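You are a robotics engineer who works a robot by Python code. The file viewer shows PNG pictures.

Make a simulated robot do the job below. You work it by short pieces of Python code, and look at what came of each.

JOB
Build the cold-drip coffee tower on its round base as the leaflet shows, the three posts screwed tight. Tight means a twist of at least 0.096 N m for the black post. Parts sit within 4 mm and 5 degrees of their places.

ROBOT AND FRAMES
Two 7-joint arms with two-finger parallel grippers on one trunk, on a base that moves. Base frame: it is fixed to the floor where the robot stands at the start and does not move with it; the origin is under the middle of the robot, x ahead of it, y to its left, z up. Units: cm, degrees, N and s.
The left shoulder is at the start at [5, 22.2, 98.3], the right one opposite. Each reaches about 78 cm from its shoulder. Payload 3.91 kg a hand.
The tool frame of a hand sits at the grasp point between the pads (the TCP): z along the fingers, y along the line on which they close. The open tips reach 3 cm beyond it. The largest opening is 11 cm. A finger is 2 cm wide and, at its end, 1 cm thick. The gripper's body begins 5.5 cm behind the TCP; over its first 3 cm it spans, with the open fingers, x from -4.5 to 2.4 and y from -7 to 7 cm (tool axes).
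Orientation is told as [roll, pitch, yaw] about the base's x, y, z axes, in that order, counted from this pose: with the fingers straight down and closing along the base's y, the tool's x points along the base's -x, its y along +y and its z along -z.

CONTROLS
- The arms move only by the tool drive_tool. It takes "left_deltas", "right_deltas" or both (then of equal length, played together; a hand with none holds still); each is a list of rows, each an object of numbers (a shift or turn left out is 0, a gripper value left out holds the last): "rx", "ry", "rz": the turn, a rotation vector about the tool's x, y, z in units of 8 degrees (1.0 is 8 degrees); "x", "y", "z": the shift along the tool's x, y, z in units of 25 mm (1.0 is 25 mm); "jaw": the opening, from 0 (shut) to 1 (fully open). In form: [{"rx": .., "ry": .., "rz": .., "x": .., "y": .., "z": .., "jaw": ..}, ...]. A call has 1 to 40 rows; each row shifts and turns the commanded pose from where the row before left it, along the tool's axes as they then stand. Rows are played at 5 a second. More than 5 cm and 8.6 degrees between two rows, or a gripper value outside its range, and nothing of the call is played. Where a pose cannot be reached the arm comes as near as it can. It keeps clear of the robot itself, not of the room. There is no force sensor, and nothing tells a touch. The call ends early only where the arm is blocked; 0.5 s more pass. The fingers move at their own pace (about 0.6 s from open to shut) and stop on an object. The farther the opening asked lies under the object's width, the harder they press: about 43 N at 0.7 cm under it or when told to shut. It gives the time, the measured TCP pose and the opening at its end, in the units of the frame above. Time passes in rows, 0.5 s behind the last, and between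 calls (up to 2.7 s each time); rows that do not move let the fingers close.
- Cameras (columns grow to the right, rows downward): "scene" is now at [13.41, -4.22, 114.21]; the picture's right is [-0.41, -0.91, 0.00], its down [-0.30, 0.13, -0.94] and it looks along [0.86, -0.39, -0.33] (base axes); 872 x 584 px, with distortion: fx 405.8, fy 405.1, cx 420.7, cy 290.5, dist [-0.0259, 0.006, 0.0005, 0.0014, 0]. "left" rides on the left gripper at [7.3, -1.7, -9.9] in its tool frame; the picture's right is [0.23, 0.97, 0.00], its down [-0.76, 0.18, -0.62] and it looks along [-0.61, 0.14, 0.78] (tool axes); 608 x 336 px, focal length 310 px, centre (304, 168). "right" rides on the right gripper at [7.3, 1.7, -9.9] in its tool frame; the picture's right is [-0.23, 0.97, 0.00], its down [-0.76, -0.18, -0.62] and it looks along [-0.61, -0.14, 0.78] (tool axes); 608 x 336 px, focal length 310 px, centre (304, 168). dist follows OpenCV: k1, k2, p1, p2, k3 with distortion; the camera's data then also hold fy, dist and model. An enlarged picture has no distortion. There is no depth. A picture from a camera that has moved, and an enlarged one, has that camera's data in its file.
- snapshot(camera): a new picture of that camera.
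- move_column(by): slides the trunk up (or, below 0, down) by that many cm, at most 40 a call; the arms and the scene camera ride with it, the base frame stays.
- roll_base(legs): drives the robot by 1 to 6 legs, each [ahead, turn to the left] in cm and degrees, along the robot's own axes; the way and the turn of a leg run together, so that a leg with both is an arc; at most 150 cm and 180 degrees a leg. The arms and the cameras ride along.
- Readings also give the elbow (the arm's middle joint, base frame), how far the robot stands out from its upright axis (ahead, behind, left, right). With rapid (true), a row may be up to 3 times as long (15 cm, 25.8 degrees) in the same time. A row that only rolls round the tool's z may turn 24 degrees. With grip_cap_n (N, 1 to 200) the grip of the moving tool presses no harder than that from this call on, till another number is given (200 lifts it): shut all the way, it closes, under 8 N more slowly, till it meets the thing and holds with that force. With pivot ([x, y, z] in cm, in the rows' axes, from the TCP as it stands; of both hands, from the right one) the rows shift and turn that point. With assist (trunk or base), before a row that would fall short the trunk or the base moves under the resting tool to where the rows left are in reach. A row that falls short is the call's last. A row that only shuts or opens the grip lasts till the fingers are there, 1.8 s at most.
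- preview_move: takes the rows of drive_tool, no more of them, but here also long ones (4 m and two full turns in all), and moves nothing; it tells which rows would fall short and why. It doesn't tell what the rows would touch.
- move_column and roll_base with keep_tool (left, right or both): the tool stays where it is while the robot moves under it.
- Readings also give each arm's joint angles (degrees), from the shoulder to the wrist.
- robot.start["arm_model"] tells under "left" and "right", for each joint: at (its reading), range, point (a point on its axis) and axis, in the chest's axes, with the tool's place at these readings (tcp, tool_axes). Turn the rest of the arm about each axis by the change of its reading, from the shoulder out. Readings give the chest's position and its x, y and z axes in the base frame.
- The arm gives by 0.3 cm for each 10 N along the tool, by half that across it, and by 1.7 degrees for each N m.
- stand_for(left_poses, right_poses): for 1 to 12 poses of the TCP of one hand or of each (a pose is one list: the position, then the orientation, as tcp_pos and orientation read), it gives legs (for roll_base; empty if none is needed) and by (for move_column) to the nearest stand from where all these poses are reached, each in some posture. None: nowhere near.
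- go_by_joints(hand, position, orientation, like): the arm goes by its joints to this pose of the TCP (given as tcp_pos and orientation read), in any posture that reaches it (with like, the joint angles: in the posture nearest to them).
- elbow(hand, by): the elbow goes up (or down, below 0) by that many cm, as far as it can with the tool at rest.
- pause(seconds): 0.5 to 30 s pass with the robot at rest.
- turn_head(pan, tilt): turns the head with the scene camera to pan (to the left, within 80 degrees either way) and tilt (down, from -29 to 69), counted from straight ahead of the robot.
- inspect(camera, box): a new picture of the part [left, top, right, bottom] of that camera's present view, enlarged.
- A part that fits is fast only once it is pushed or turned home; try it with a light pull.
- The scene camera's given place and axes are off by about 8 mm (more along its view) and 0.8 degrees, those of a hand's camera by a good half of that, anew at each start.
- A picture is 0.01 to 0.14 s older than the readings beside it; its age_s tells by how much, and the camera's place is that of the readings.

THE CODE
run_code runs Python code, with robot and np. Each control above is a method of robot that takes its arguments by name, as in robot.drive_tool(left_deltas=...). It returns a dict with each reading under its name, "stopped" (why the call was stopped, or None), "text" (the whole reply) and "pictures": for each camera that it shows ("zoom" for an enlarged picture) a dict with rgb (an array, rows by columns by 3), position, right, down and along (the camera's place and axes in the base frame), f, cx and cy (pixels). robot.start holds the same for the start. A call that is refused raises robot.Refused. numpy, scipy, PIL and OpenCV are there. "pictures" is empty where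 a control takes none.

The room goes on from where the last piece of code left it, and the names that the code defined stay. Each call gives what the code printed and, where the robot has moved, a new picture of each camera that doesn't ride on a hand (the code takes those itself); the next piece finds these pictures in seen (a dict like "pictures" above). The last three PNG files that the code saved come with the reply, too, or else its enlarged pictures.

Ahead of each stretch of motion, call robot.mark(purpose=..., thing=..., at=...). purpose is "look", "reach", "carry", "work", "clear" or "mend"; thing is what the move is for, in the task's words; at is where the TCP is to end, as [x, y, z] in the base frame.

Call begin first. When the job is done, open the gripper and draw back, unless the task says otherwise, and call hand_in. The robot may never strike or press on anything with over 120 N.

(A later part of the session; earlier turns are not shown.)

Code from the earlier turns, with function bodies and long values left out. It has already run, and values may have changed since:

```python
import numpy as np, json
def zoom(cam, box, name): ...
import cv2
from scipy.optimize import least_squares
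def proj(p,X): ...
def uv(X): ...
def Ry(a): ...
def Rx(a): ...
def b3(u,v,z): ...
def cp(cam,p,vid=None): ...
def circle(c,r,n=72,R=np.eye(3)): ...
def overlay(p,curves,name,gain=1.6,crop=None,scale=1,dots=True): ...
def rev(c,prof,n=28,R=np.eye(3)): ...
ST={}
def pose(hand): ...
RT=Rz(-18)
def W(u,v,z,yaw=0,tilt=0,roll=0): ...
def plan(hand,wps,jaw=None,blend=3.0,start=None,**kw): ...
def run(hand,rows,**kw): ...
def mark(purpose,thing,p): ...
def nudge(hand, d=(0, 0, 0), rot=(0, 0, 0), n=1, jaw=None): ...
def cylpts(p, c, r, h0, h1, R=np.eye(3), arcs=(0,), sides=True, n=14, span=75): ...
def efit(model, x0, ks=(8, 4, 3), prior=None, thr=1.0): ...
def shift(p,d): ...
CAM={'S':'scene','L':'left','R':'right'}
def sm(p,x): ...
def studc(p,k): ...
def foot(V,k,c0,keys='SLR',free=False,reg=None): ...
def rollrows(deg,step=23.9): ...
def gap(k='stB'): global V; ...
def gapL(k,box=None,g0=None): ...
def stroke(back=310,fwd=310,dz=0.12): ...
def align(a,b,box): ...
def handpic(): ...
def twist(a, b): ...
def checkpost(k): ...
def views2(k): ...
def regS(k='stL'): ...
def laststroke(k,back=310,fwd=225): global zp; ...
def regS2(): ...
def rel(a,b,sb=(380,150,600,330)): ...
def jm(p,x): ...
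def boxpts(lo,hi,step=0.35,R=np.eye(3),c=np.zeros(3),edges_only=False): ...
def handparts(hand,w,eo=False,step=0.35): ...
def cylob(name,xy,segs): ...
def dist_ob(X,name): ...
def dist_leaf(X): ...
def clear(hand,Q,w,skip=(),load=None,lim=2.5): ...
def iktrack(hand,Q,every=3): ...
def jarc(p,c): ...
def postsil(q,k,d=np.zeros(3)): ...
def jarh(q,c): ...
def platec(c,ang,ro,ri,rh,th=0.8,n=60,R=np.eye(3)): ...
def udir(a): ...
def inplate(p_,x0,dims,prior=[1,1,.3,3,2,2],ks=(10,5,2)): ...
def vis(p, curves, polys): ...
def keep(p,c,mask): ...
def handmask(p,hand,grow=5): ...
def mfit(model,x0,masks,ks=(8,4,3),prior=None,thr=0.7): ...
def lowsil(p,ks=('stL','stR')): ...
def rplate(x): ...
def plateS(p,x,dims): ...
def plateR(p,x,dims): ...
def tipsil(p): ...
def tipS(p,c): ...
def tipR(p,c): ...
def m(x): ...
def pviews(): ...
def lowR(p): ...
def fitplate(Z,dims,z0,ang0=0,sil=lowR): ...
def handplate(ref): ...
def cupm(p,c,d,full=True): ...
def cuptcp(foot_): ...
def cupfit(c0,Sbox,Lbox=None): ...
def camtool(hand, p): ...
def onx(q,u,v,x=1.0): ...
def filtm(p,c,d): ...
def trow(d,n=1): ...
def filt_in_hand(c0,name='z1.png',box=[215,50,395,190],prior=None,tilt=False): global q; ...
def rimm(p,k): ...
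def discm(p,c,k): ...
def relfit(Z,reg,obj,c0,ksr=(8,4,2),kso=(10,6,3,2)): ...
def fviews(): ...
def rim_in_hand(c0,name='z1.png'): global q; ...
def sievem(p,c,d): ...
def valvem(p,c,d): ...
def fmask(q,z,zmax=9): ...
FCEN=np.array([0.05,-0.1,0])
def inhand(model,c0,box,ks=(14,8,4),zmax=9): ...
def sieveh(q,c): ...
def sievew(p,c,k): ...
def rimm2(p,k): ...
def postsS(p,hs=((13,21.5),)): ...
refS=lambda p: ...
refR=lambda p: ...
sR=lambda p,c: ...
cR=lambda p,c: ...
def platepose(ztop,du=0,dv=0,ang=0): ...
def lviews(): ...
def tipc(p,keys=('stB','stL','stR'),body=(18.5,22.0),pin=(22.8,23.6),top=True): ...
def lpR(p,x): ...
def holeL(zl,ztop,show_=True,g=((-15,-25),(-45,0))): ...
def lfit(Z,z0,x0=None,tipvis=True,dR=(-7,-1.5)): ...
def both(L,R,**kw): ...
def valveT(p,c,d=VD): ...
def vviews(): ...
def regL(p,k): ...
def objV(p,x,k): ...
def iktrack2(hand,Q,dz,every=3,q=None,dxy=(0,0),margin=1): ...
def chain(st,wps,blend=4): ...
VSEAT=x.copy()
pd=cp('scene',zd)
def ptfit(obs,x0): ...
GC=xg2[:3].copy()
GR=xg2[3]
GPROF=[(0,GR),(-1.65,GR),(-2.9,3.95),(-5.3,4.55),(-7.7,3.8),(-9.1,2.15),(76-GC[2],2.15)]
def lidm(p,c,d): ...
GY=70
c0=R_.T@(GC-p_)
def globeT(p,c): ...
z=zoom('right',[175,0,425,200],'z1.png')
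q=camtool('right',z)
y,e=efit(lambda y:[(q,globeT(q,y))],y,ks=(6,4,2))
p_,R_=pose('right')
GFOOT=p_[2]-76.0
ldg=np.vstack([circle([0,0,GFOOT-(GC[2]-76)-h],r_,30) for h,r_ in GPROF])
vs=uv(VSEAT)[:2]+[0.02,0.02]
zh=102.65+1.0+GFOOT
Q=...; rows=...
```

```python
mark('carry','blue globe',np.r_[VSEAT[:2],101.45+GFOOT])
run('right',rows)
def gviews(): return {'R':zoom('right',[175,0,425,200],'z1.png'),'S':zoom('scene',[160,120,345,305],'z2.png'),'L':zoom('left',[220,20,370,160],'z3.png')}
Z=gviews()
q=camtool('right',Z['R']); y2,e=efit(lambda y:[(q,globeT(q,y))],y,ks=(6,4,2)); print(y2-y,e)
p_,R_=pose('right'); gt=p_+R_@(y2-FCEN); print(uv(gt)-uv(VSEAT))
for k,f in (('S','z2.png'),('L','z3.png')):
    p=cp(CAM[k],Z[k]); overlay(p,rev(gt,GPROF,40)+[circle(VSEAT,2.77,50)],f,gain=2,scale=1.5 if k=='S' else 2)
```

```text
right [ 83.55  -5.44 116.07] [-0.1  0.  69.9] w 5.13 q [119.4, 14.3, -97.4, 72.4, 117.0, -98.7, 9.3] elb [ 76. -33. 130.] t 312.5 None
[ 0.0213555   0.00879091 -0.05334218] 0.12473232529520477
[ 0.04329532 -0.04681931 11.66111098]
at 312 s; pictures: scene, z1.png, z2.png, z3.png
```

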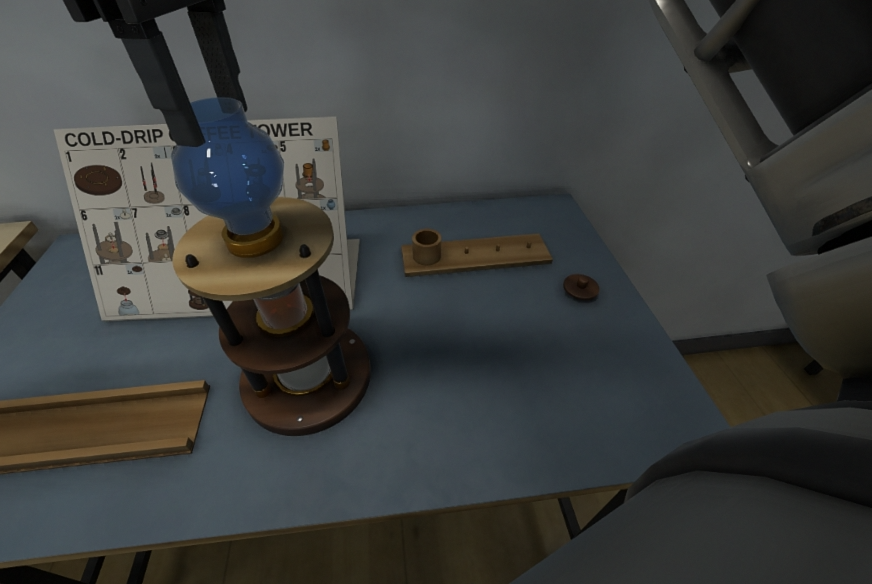

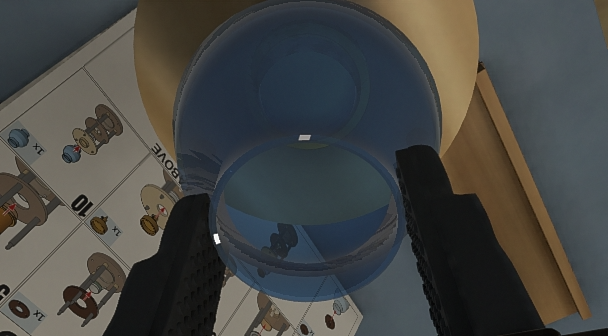

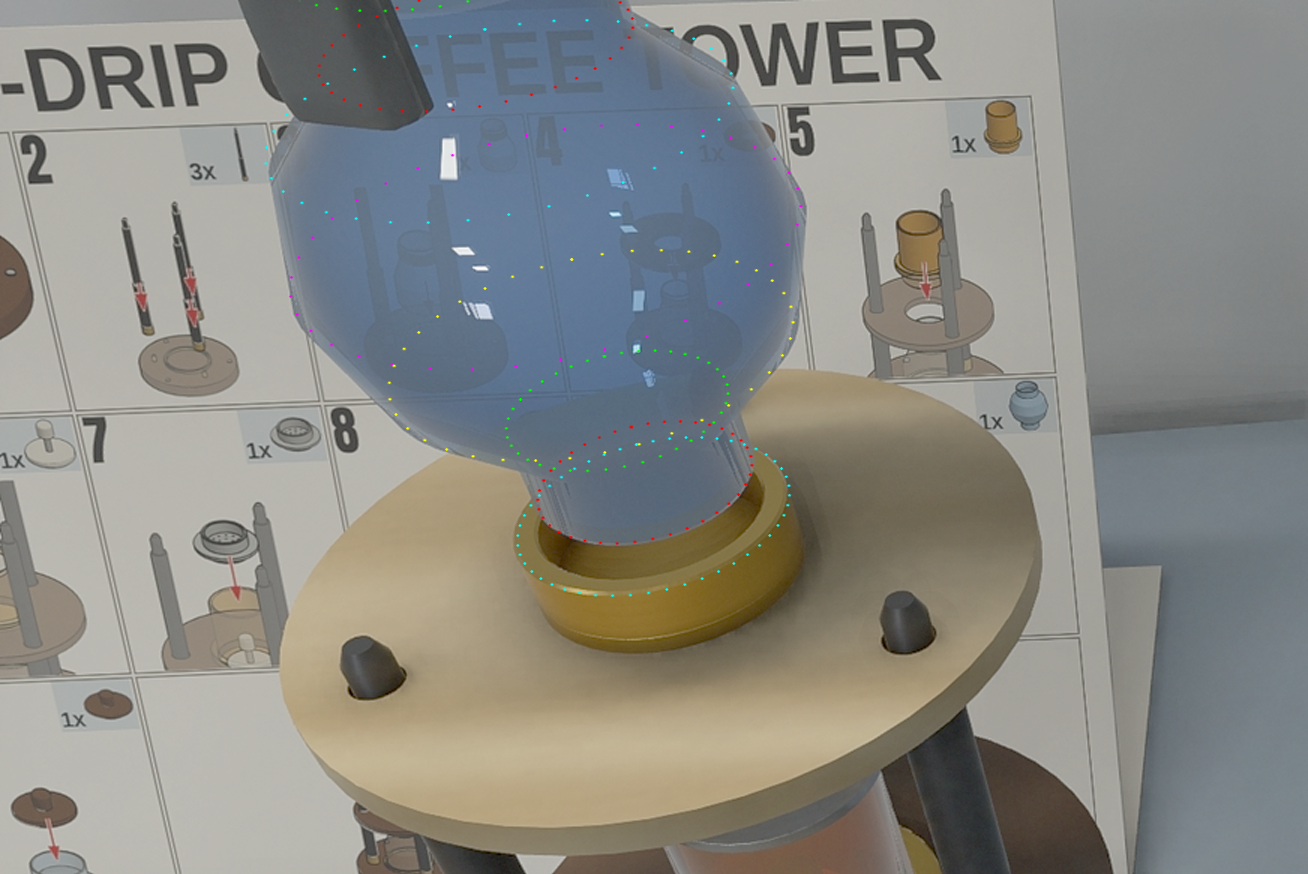

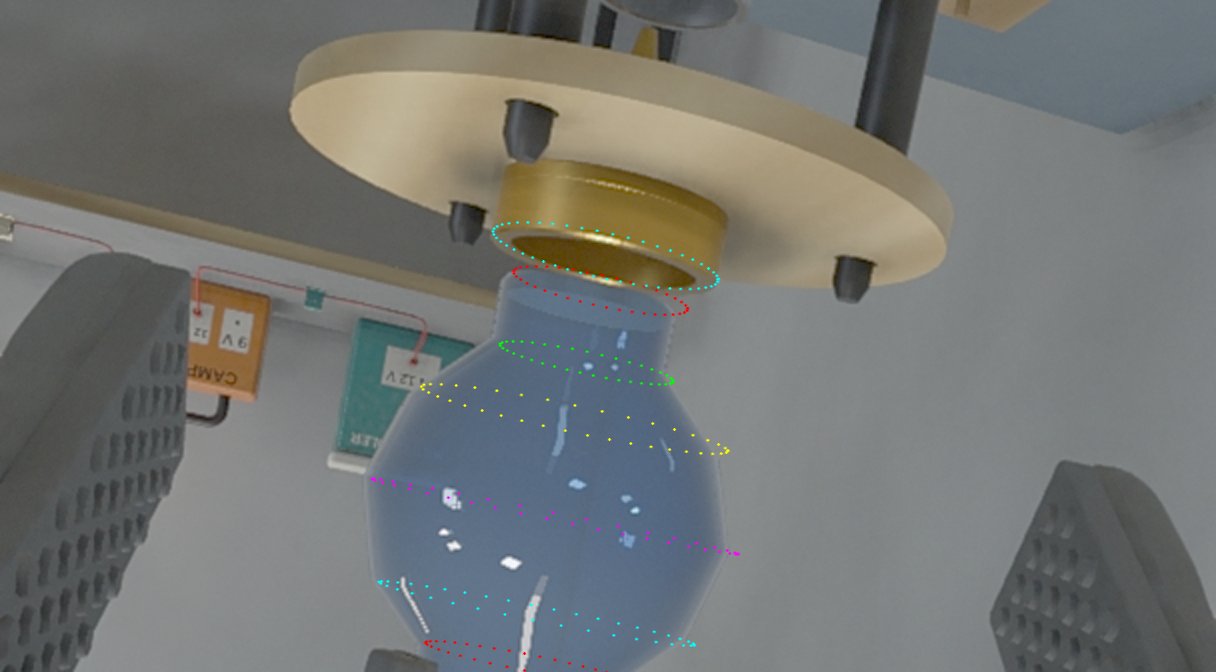

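```python
def fviews2(): return {'S':zoom('scene',[205,185,300,265],'z1.png'),'L':zoom('left',[255,45,325,105],'z2.png')}
Z=fviews2()
def regV(p,k):
    c=VSEAT
    return cylpts(p,c,2.77,-1.45,-.15,arcs=(-1.54,(0,2.29,'near')) if k=='S' else (-1.54,),n=24)
def footm(p,x,k,rf):
    return cylpts(p,x,rf,0.4,1.45,arcs=((0,rf-0.17,'near'),),n=20,span=55)
def footfit(Z,x0,rf=2.08,free=True):
    P={}
    for k in Z:
        p=cp(CAM[k],Z[k]); d,e=efit(lambda x:[(shift(p,x),regV(p,k))],[0,0] if k=='S' else [-3,3],ks=(8,4,2)); P[k]=shift(p,d); print(k,d.round(1),round(e,2),end=' ')
    x,e=efit(lambda x:[(P[k],footm(P[k],x[:3],k,x[3] if free else rf)) for k in Z],np.r_[x0,rf],ks=(8,5,3),prior=[1,1,1,.3],thr=0.5)
    for i,k in enumerate(Z): overlay(P[k],footm(P[k],x[:3],k,x[3])+regV(P[k],k),'z%d.png'%(i+1),scale=1.2 if k=='S' else 1.8,gain=2)
    print('foot-cup',(uv(x[:3])-uv(VSEAT)).round(2),'r',x[3].round(2),round(e,2)); return x
xf=footfit(Z,VSEAT+RT@[-0.15,0,0.8])
```

```text
S [-5.2 -1. ] 0.53 L [-2.8  5.8] 0.26 foot-cup [-0.13 -0.08  0.68] r 2.1 0.54
at 312 s; pictures: z1.png, z2.png
```

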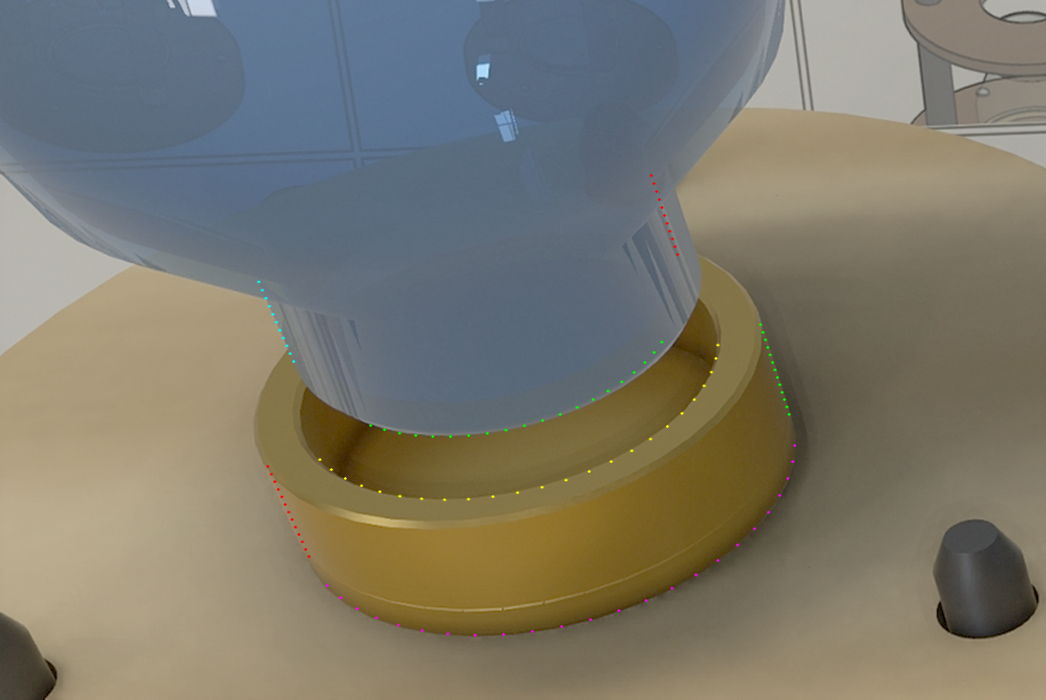

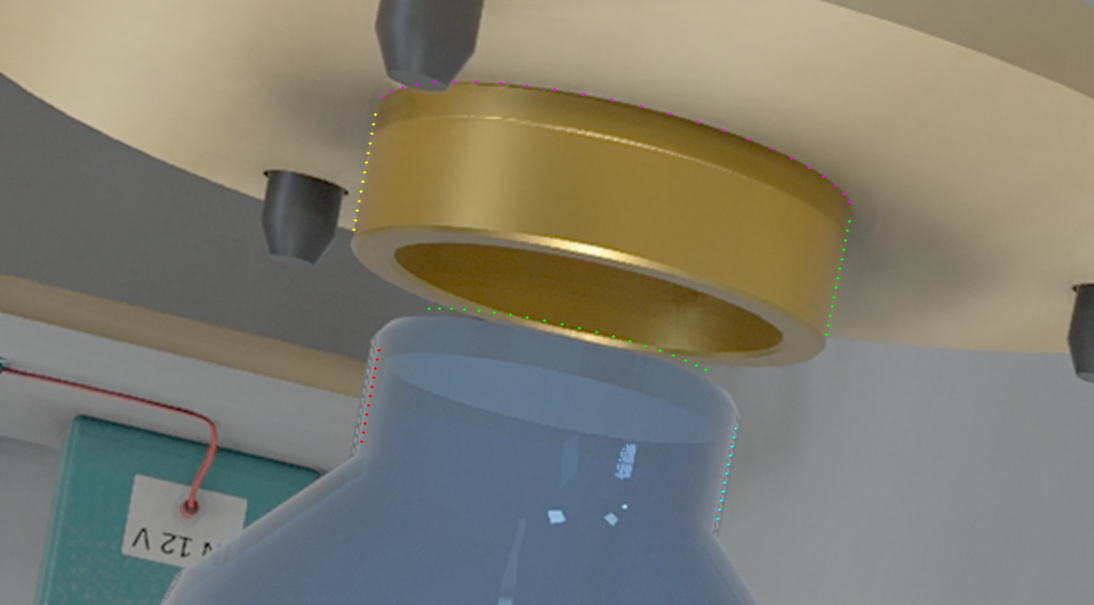

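```python
run('right',nudge('right',(0.14,0.13,-0.55),n=2))
Z=fviews2()
def footm(p,x,k,rf):
    return cylpts(p,x,rf,0.4,1.45,arcs=((0,rf-0.2,'near'),),n=20,span=55)
def footshow(Z,x,rf=2.17):
    for i,k in enumerate(Z):
        p=cp(CAM[k],Z[k]); d,e=efit(lambda x:[(shift(p,x),regV(p,k))],[-4,-1] if k=='S' else [-3,5],ks=(8,4,2)); p=shift(p,d); print(k,d.round(1),round(e,2))
        overlay(p,footm(p,x,k,rf)+regV(p,k),'z%d.png'%(i+1),scale=1.2 if k=='S' else 1.8,gain=2)
footshow(Z,VSEAT+[0,0,0.25])
```

```text
right [ 83.74  -5.13 115.62] [-0.1  0.  69.9] w 5.13 q [118.8, 14.1, -97.6, 72.1, 116.6, -98.3, 9.1] elb [ 77. -33. 129.] t 313.2 None
S [-5.1 -1.4] 0.44
L [-3.2  5.9] 0.24
at 313 s; pictures: scene, z1.png, z2.png
```

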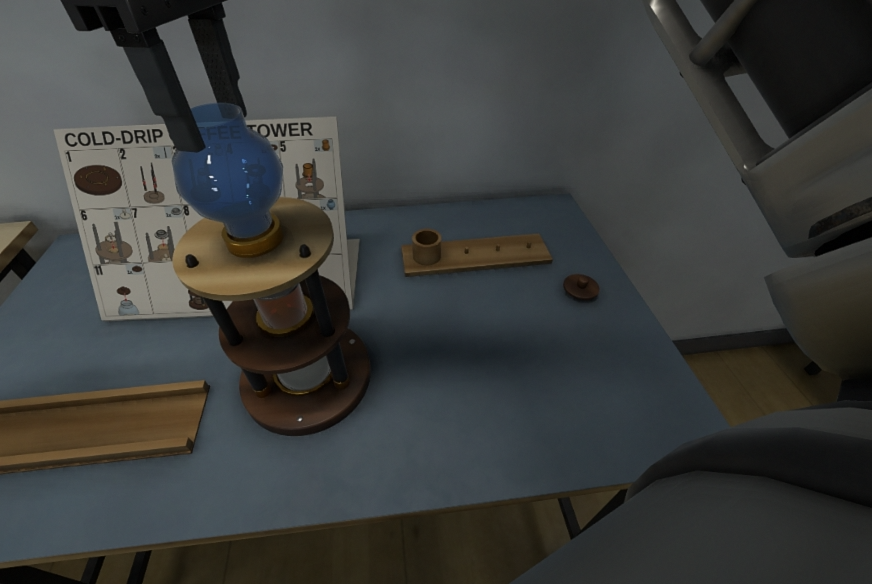

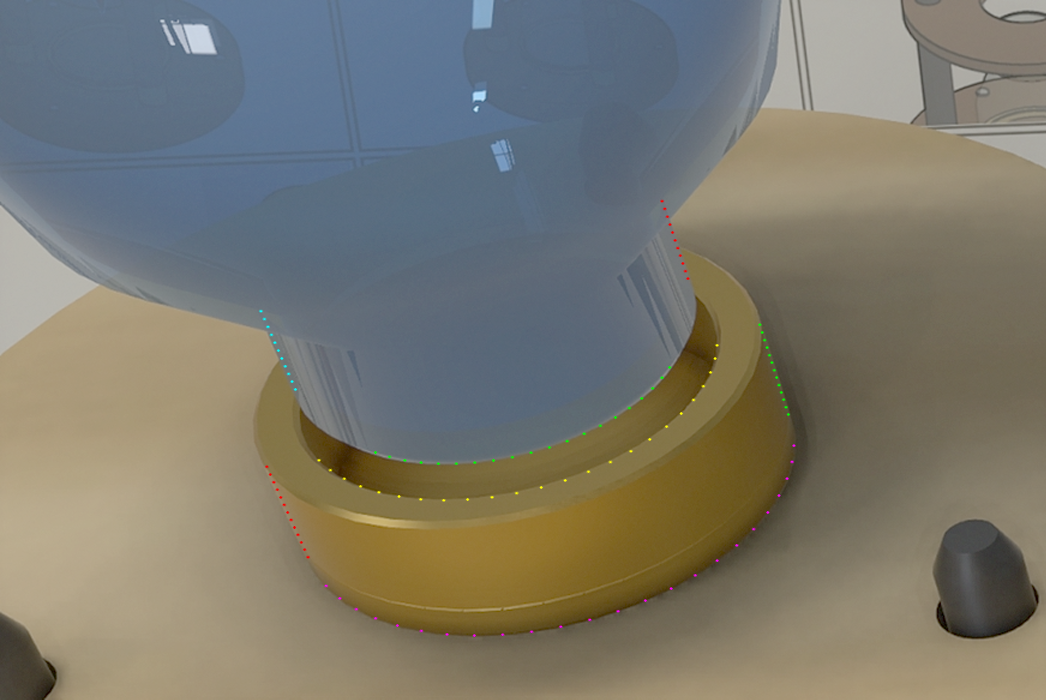

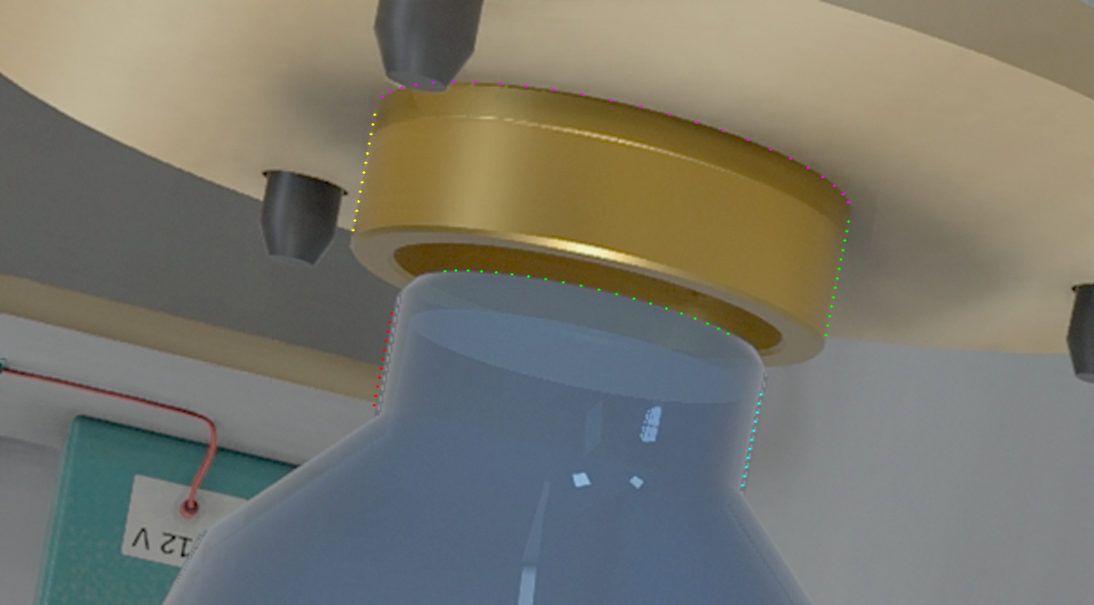

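```python
def gfit(x0,show_=True):
    Z={'S':zoom('scene',[150,85,340,275],'z1.png'),'L':zoom('left',[220,35,360,175],'z2.png')}; P={};M={}
    for k in Z:
        p=cp(CAM[k],Z[k]); d,e=efit(lambda x:[(shift(p,x),regV(p,k))],[-2,0] if k=='S' else [-1.5,2.5],ks=(6,3,2)); P[k]=shift(p,d); M[k]=handmask(P[k],'right',9)
    def m(p,x):
        Rr=RT@Rx(x[3])@Ry(x[4])@RT.T; out=[]
        for (h0,r0),(h1,r1) in GSEG:
            c=x[:3]; e=Rr.T@(p['position']-c); a0=np.arctan2(e[1],e[0]); D=np.hypot(e[0],e[1])
            sl=(r1-r0)/(h1-h0); cs=(r0+sl*(e[2]-h0))/D
            if abs(cs)<0.95:
                for s_ in (1,-1):
                    a_=a0+s_*np.arccos(cs); t=np.linspace(.12,.88,10); hh=h0+(h1-h0)*t; rr=r0+(r1-r0)*t
                    out.append(np.stack([rr*np.cos(a_),rr*np.sin(a_),hh],1)@Rr.T+c)
        return out
    x,e=mfit(lambda x:[(P[k],m(P[k],x)) for k in Z],x0,[M[k] for k in Z],ks=(6,4,2),thr=0.5)
    for i,k in enumerate(Z): overlay(P[k],m(P[k],x)+regV(P[k],k),'z%d.png'%(i+1),scale=1.4 if k=='S' else 2.2,gain=2)
    print('globe foot - cup rim',(uv(x[:3])-uv(VSEAT)).round(2),'tilt',x[3:].round(2),round(e,2)); return x
GSEG=[((1.65,2.17),(3.1,3.6)),((3.1,3.6),(5.5,4.52)),((5.5,4.52),(7.95,3.95)),((7.95,3.95),(9.2,2.57)),((9.2,2.57),(10.85,2.57))]
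xa=gfit(np.r_[VSEAT+[0,0,0.25],0,0])
```

```text
globe foot - cup rim [ 0.26 -0.    0.21] tilt [ 0.25 -2.55] 0.6
at 313 s; pictures: z1.png, z2.png
```

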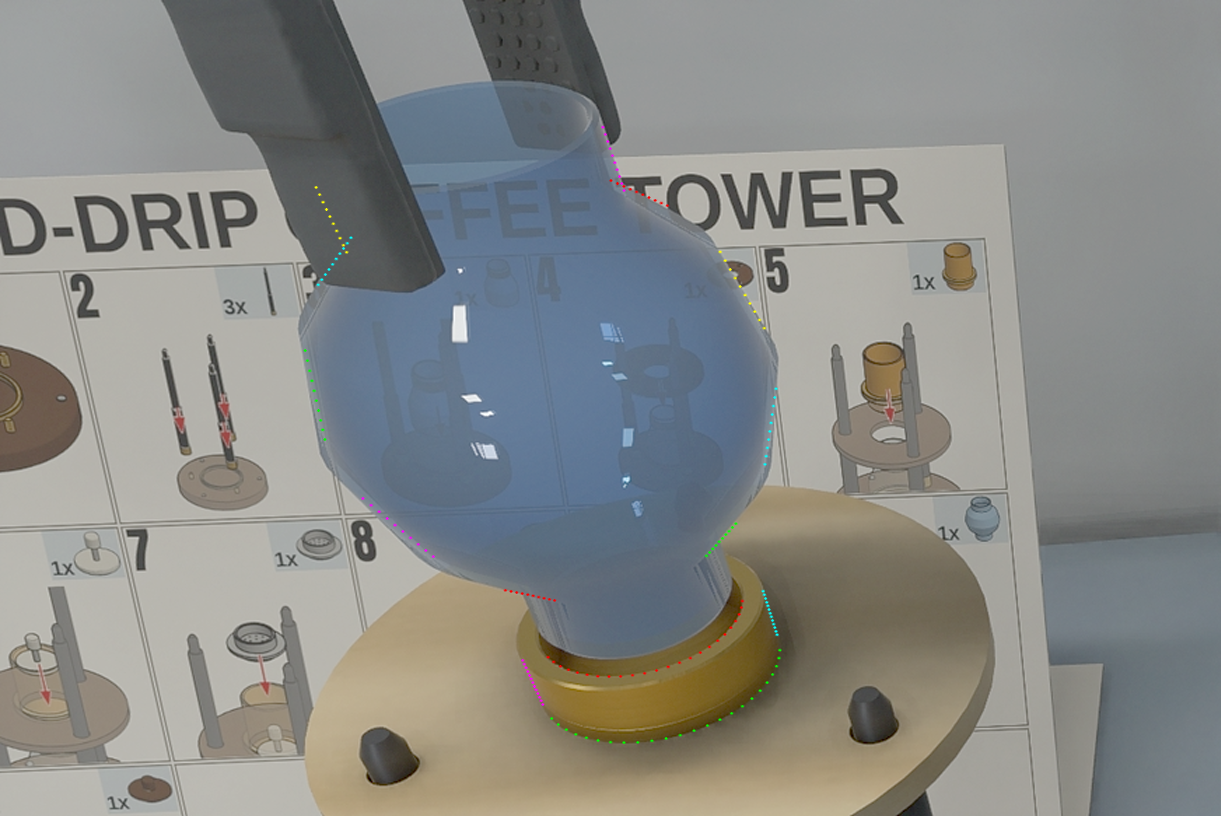

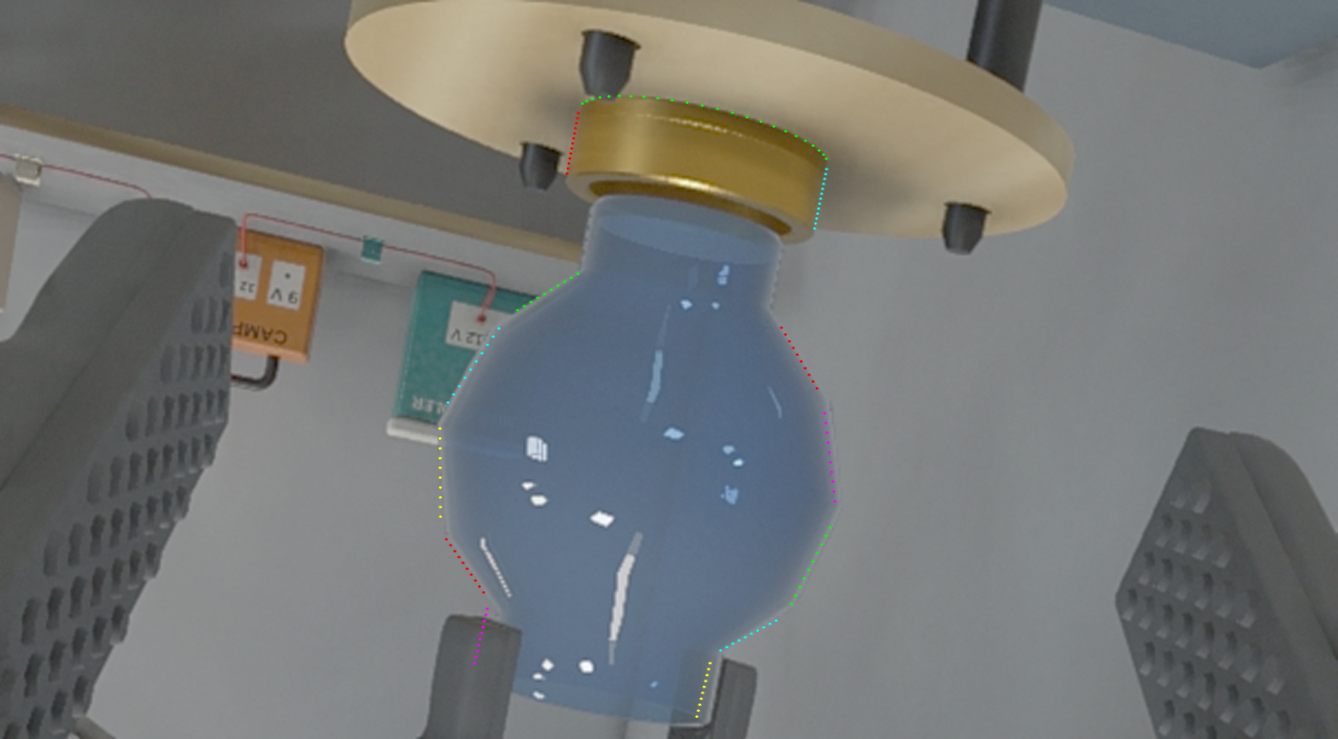

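```python
def rimfit(x0):
    z=zoom('scene',[165,85,300,175],'z3.png'); zv=zoom('scene',[205,185,300,265],'z1.png')
    p=cp('scene',zv); d,e=efit(lambda x:[(shift(p,x),regV(p,'S'))],[-4,-1],ks=(8,4,2))
    p2=cp('scene',z); p2=shift(p2,d*p2['f']/p['f']); m=handmask(p2,'right',9)
    mm=lambda h:[circle(VSEAT+[0,0,h[0]]+h[1]*udir(110),GR,120)]
    x,e=mfit(lambda h:[(p2,mm(h))],x0,[m if False else None],ks=(8,4,2)); overlay(p2,mm(x),'z3.png',gain=2); print('rim above cup rim, sideways',x.round(2),round(e,2)); return x
h0=rimfit([11.1,0])
run('right',nudge('right',(-0.01,0,-1.42),n=5))
h1=rimfit(h0-[1.42,0]); print(h0-h1)
Z=fviews2(); footshow(Z,VSEAT+[0,0,-1.17])
q=camtool('right',zoom('right',[175,0,425,200],'zz.png')); y3,e=efit(lambda y:[(q,globeT(q,y))],y2,ks=(6,4,2)); print('slip in hand',y3-y2,e)
```

```text
rim above cup rim, sideways [11.11  0.01] 0.51
right [ 83.71  -5.19 114.25] [-0.2  0.  69.9] w 5.13 q [117.5, 14.8, -97.9, 74.2, 115.5, -96.7, 10.0] elb [ 77. -33. 129.] t 314.5 None
rim above cup rim, sideways [ 9.67 -0.06] 0.41
[1.43334773 0.06930314]
S [-6.1 -0.7] 0.27
L [-2.8  5.8] 0.22
slip in hand [ 0.00142721 -0.00065408 -0.00136474] 0.1259711185948563
at 315 s; pictures: scene, z1.png, z2.png, zz.png
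```

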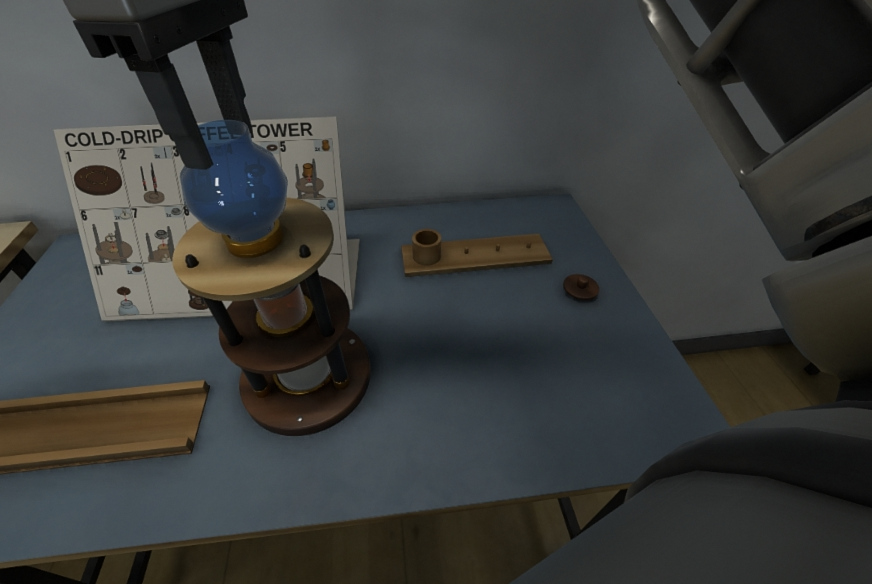

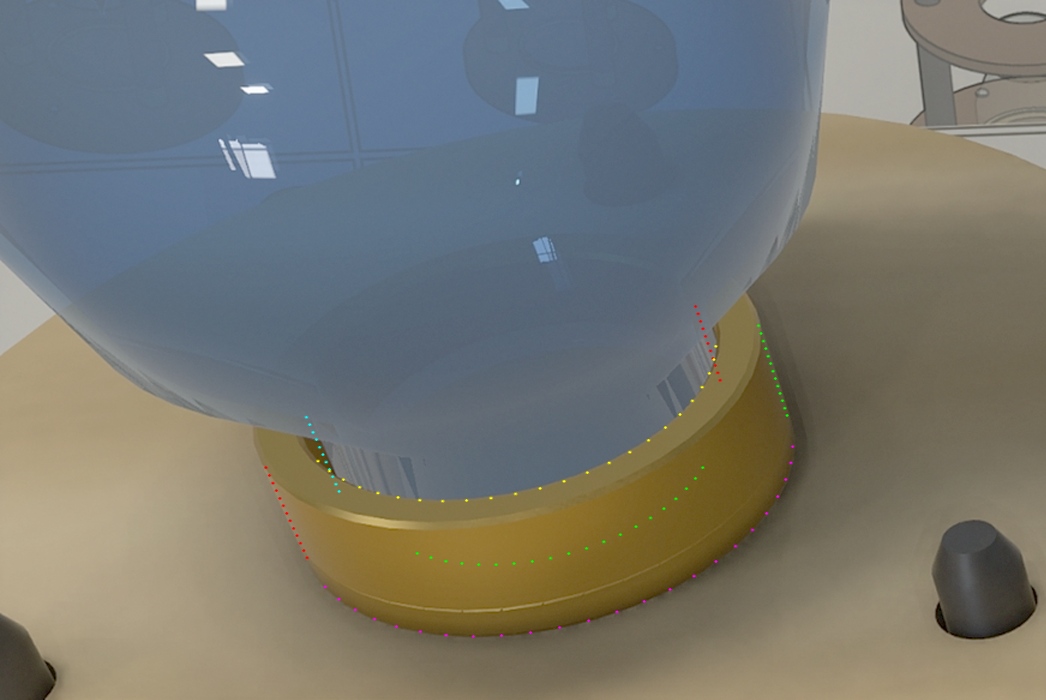

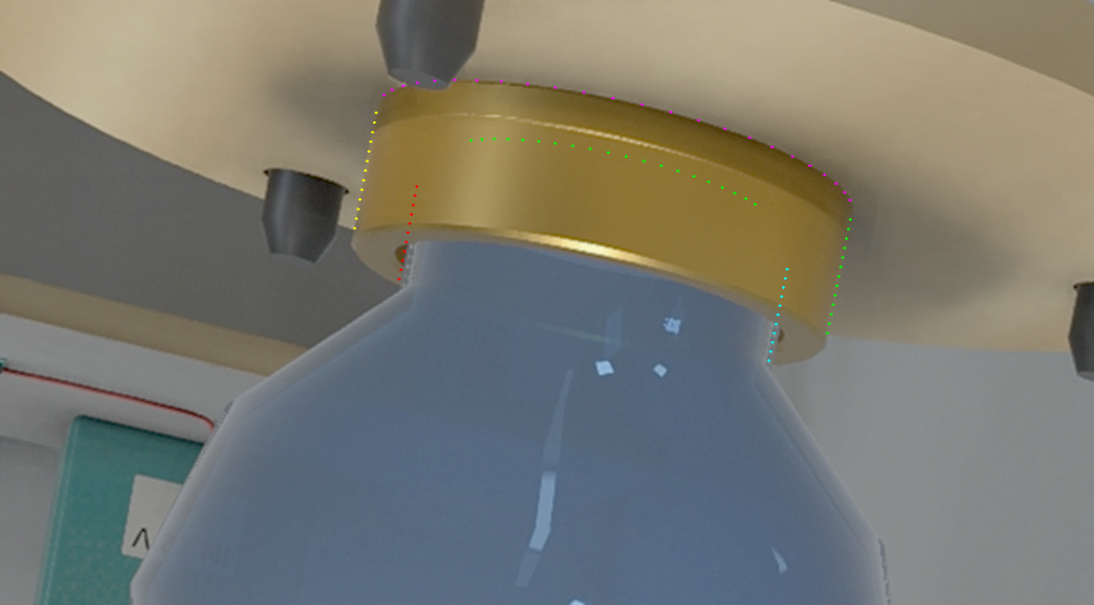

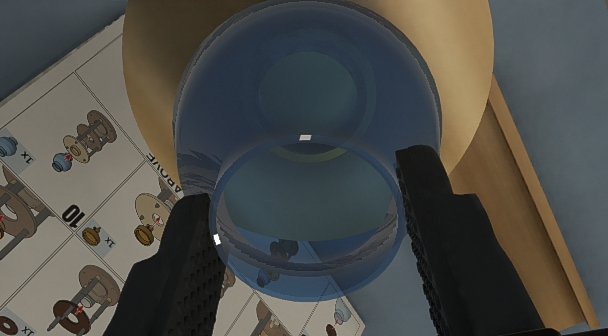

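```python
GT=VSEAT+[0,0,9.66]
cylob('globe',VSEAT,[(101.5,112.35,2.58),(104.3,110.3,4.55)])
p_,R_=pose('right'); lu=np.array([95.25,-51.1])
rows,Q=plan('right',[(p_+[0,0,5.2],R_),W(88,-25,115,GY),W(lu[0]-0.3,lu[1]+0.8,92,GY),W(lu[0],lu[1],83.8,GY)],blend=[2.2,10,5],v0=0.6,v1=0.4,jaw={9:0.4})
clear('right',Q[2:],7.7); q_=iktrack2('right',Q,0,4)
t=robot.preview_move(right_deltas=rows)['text'][:300]; print(len(rows),t); print(np.array([uv(q[0]) for q in Q]).round(1)[:10])
```

```text
clear: [(1.87, 'finger', 'lid', 21), (1.95, 'finger', 'globe', 0)]
0 [ 84.  -5. 114.] [118.  15. -98.  74. 116. -97.  10.] 0.0 [ 77. -33. 129.]
4 [ 85.  -9. 119.] [ 122.   20.  -96.   74.  117. -102.    7.] 0.0 [ 76. -36. 130.]
8 [ 87. -22. 115.] [ 121.   43.  -99.   91.  113. -102.   -0.] 0.0 [ 76. -48. 127.]
12 [ 90. -33. 108.] [ 117.   62. -104.   98.  103.  -98.  -14.] 0.0 [ 73. -56. 122.]
16 [ 93. -43.  99.] [ 109.   74. -110.   94.   95.  -88.  -30.] 0.0 [ 70. -60. 118.]
20 [ 95. -51.  88.] [  97.   76. -115.   80.   95.  -72.  -45.] 0.0 [ 69. -60. 116.]
23 [ 95. -51.  84.] [  91.   73. -117.   76.   97.  -65.  -47.] 0.0 [ 70. -59. 115.]
worst 0.0
23 every row is in reach
[[ 83.7  -5.2 114.2]
 [ 83.7  -5.2 115.2]
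 [ 83.7  -5.2 116.9]
 [ 83.9  -6.1 119. ]
 [ 84.6  -9.2 118.5]
 [ 85.3 -12.5 117.8]
 [ 86.  -15.8 117.1]
 [ 86.7 -19.  116.2]
 [ 87.4 -22.1 115. ]
 [ 88.1 -25.1 113.5]]
at 315 s; pictures: scene
```

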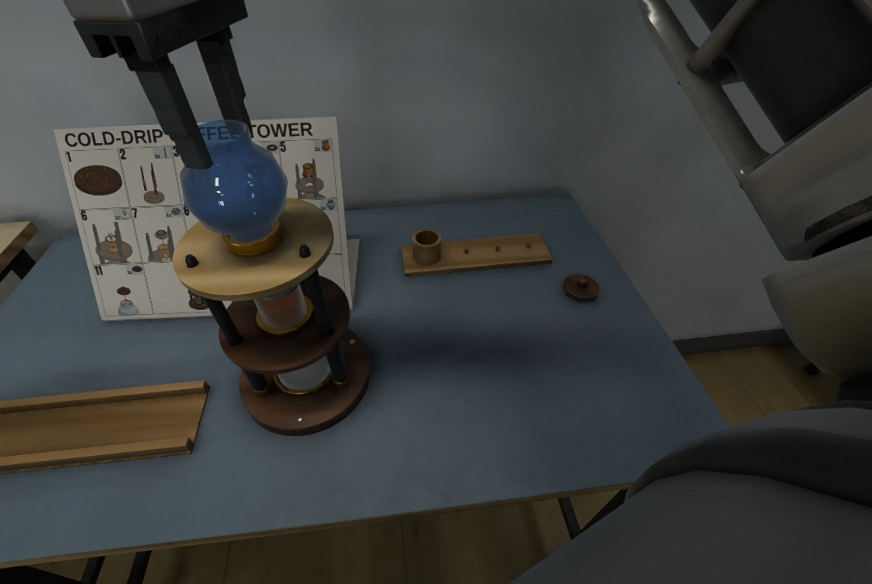

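```python
mark('clear','blue globe',p_+[0,0,5])
run('right',[{'jaw':0.7}])
h2=rimfit(h1)
if abs(h2[0]-h1[0])<0.3 and abs(h2[1])<0.3 and ST['right_width']>7.3:
    mark('reach','dark lid',b3(lu[0],lu[1],80.5))
    run('right',rows)
    h3=rimfit(h2)
    z=zoom('right',[195,0,405,170],'z1.png'); zd=zoom('scene',[535,235,630,320],'z2.png')
```

```text
right [ 83.66  -5.17 114.08] [ 0.3  0.2 70. ] w 7.75 q [117.2, 14.9, -97.8, 74.0, 115.7, -96.8, 9.9] elb [ 77. -33. 129.] t 315.1 None
rim above cup rim, sideways [ 9.67 -0.06] 0.55
right [ 95.29 -50.94  83.45] [ 0.5 -0.1 70.2] w 4.41 q [88.8, 72.6, -115.1, 75.4, 97.2, -64.9, -48.0] elb [ 70. -59. 115.] t 320.1 None
rim above cup rim, sideways [ 9.67 -0.04] 0.54
at 320 s; pictures: scene, z3.png, z1.png, z2.png
```

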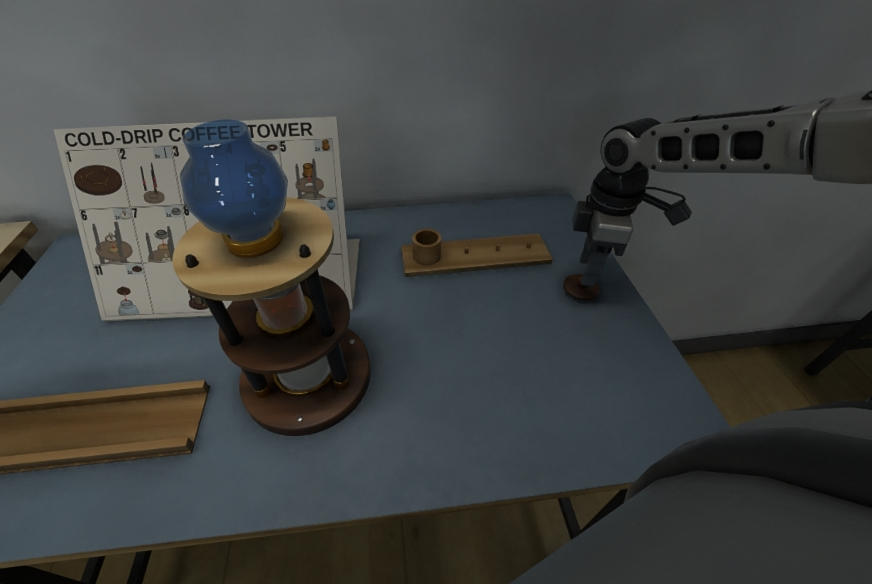

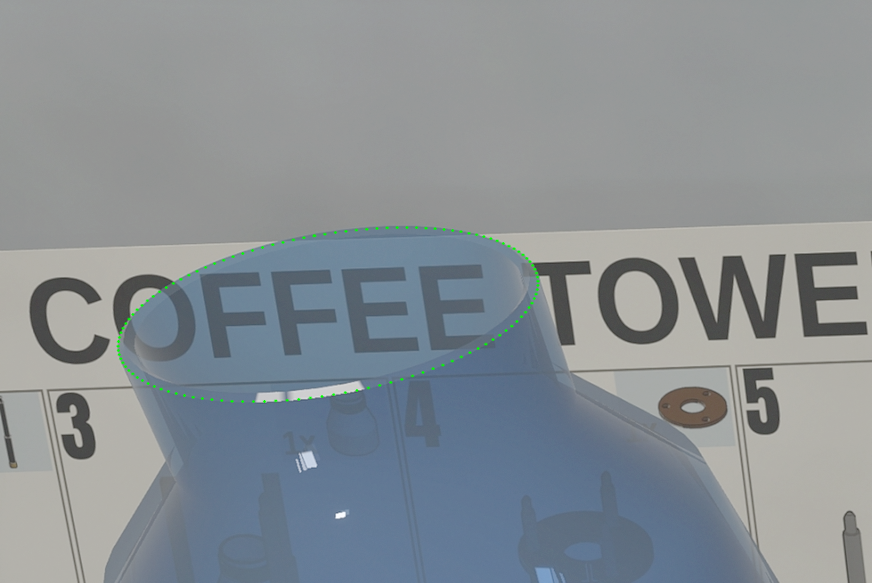

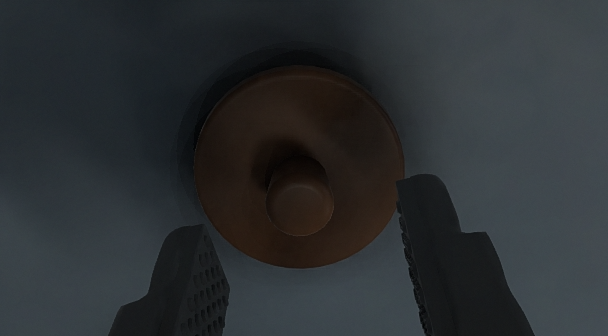

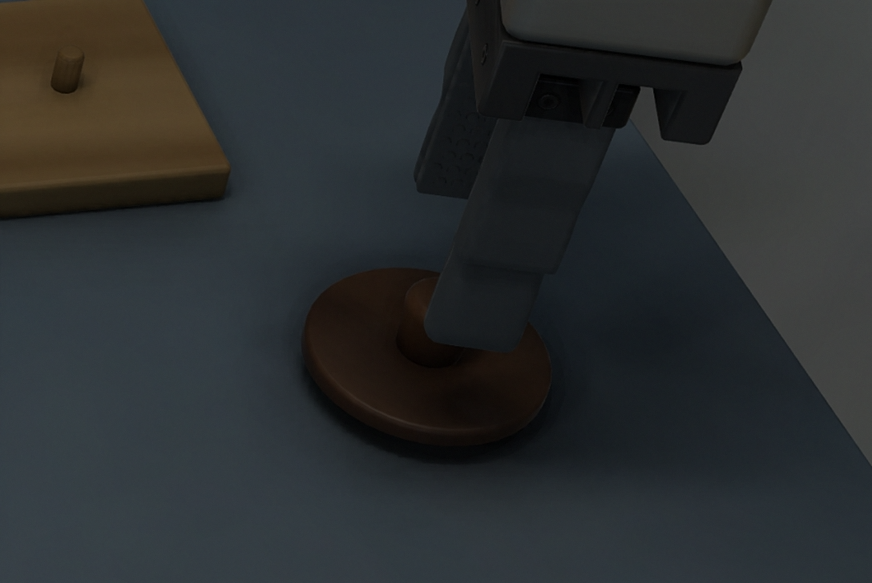

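```python
pr=cp('right',z)
def lidm(p,c,d,R=np.eye(3),far=True):
    rk,hk,rd,td=d
    out=cylpts(p,c,rk,-hk+.1,-.3,R,arcs=(-hk,),n=16)+cylpts(p,c,rd,-hk-td+.1,-hk-.1,R,arcs=((-hk-td+.05,rd-.03,'near'),(-hk-.05,rd-.04,'far')),n=30)
    if far: out+=cylpts(p,c,rk,0,0,R,arcs=((-.1,rk-.06,'far'),),sides=False,n=12)
    return out
x0=np.r_[b3(95.2,-51.05,78.95),0.8,1.85,2.98,0.57]
mk=handmask(pr,'right',9)
xl,e=mfit(lambda x:[(pd,lidm(pd,x[:3],x[3:])),(pr,lidm(pr,x[:3],x[3:]))],x0,[None,mk],ks=(12,8,4,2),thr=0.5); print(uv(xl[:3]),xl[3:],e)
LD=xl[3:].copy()
overlay(pd,lidm(pd,xl[:3],LD),'z2.png',gain=2)
q=camtool('right',z); p_,R_=pose('right'); RF=Rx(180)
y,e=mfit(lambda y:[(q,lidm(q,y,LD,RF))],R_.T@(xl[:3]-p_),[mk],ks=(8,4,2),thr=0.5); print(R_.T@(xl[:3]-p_),y,y-FCEN,e)
overlay(q,lidm(q,y,LD,RF),'z1.png',gain=2.2,scale=2)
```

```text
[ 95.29998418 -51.15350137  78.9629934 ] [0.82107488 1.89953135 2.97741379 0.63572035] 0.4949232369207799
[ 0.21089359 -0.11866362  4.48578064] [ 0.22513445 -0.18629937  3.98111791] [ 0.17513445 -0.08629937  3.98111791] 0.5249882098264508
at 320 s; pictures: z2.png, z1.png
```

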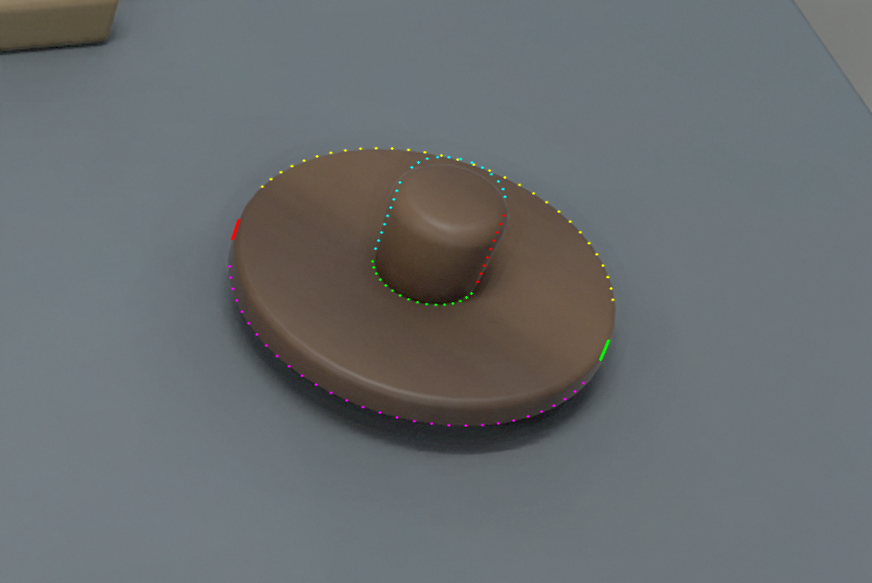

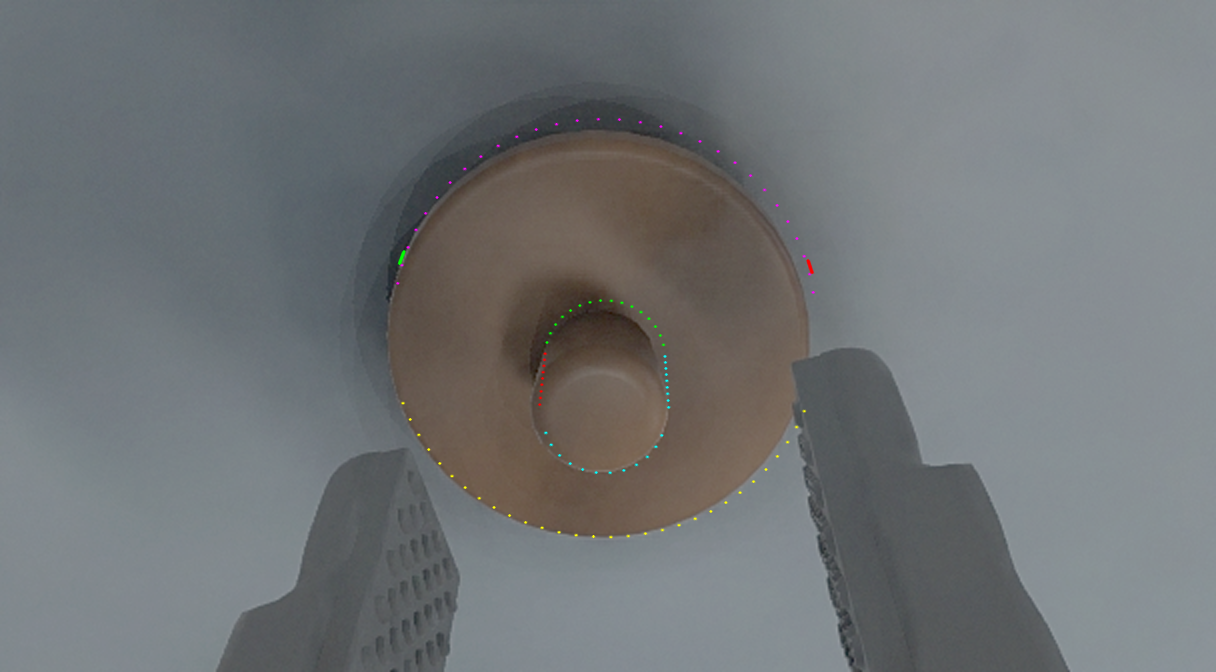

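```python
def discm(p,c,rd,td,R=np.eye(3)):
    # c: centre of the disc's top face
    return cylpts(p,c,rd,-td+.1,-.1,R,arcs=((-td+.06,rd-.04,'near'),(-.06,rd-.04,'far')),n=36,span=80)[:2]
pts=np.array([(389,325),(600,131),(808,330),(600,537),(460,484),(752,194),(450,195),(720,500)])/2
def silfit(p,pts,x0,rd,td,R):
    def f(x):
        H=cv2.convexHull(np.vstack([proj(p,circle(x+R@[0,0,h],rd-.03,200,R)) for h in (-.06,-td+.06)]).astype(np.float32))
        return np.array([cv2.pointPolygonTest(H,tuple(map(float,a_)),True) for a_ in pts])
    s=least_squares(lambda d:f(x0+d-10),np.ones(3)*10,diff_step=1e-3); return x0+s.x-10,s.fun
y,rs=silfit(q,pts,np.array([0,-0.3,6.3]),2.98,0.58,RF); print(y,rs.round(1))
y,e=mfit(lambda y:[(q,discm(q,y,2.98,0.58,RF))],y,[mk],ks=(3,2)); print(y,y-FCEN,e)
x2,e=mfit(lambda x:[(pd,discm(pd,x[:3],x[3],x[4])),(pr,discm(pr,x[:3],x[3],x[4]))],np.r_[b3(95.3,-51.15,77.05),2.98,0.58],[None,mk],ks=(5,3,2)); print(uv(x2[:3]),x2[3:],e,R_.T@(x2[:3]-p_))
overlay(q,discm(q,y,2.98,0.58,RF)+[circle(y,0.76,30),circle(y-[0,0,1.65],0.87,30)],'z1.png',gain=2.2,scale=2)
overlay(pd,discm(pd,x2[:3],*x2[3:])+[circle(x2[:3],0.76,30),circle(x2[:3]+[0,0,1.65],0.87,30)],'z2.png',gain=2)
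```

```text
[ 0.00162589 -0.31662632  6.30774614] [-0.8 -0.2  0.5 -0.6  0.1 -0.8  1.1  0.6]
[ 0.06621943 -0.3215449   6.16792654] [ 0.01621943 -0.2215449   6.16792654] 0.14145780694003843
[ 95.28330448 -51.14035291  77.0486156 ] [3.00708718 0.58714522] 0.3126159176006174 [ 0.20751373 -0.11522286  6.40027017]
at 320 s; pictures: z1.png, z2.png
```

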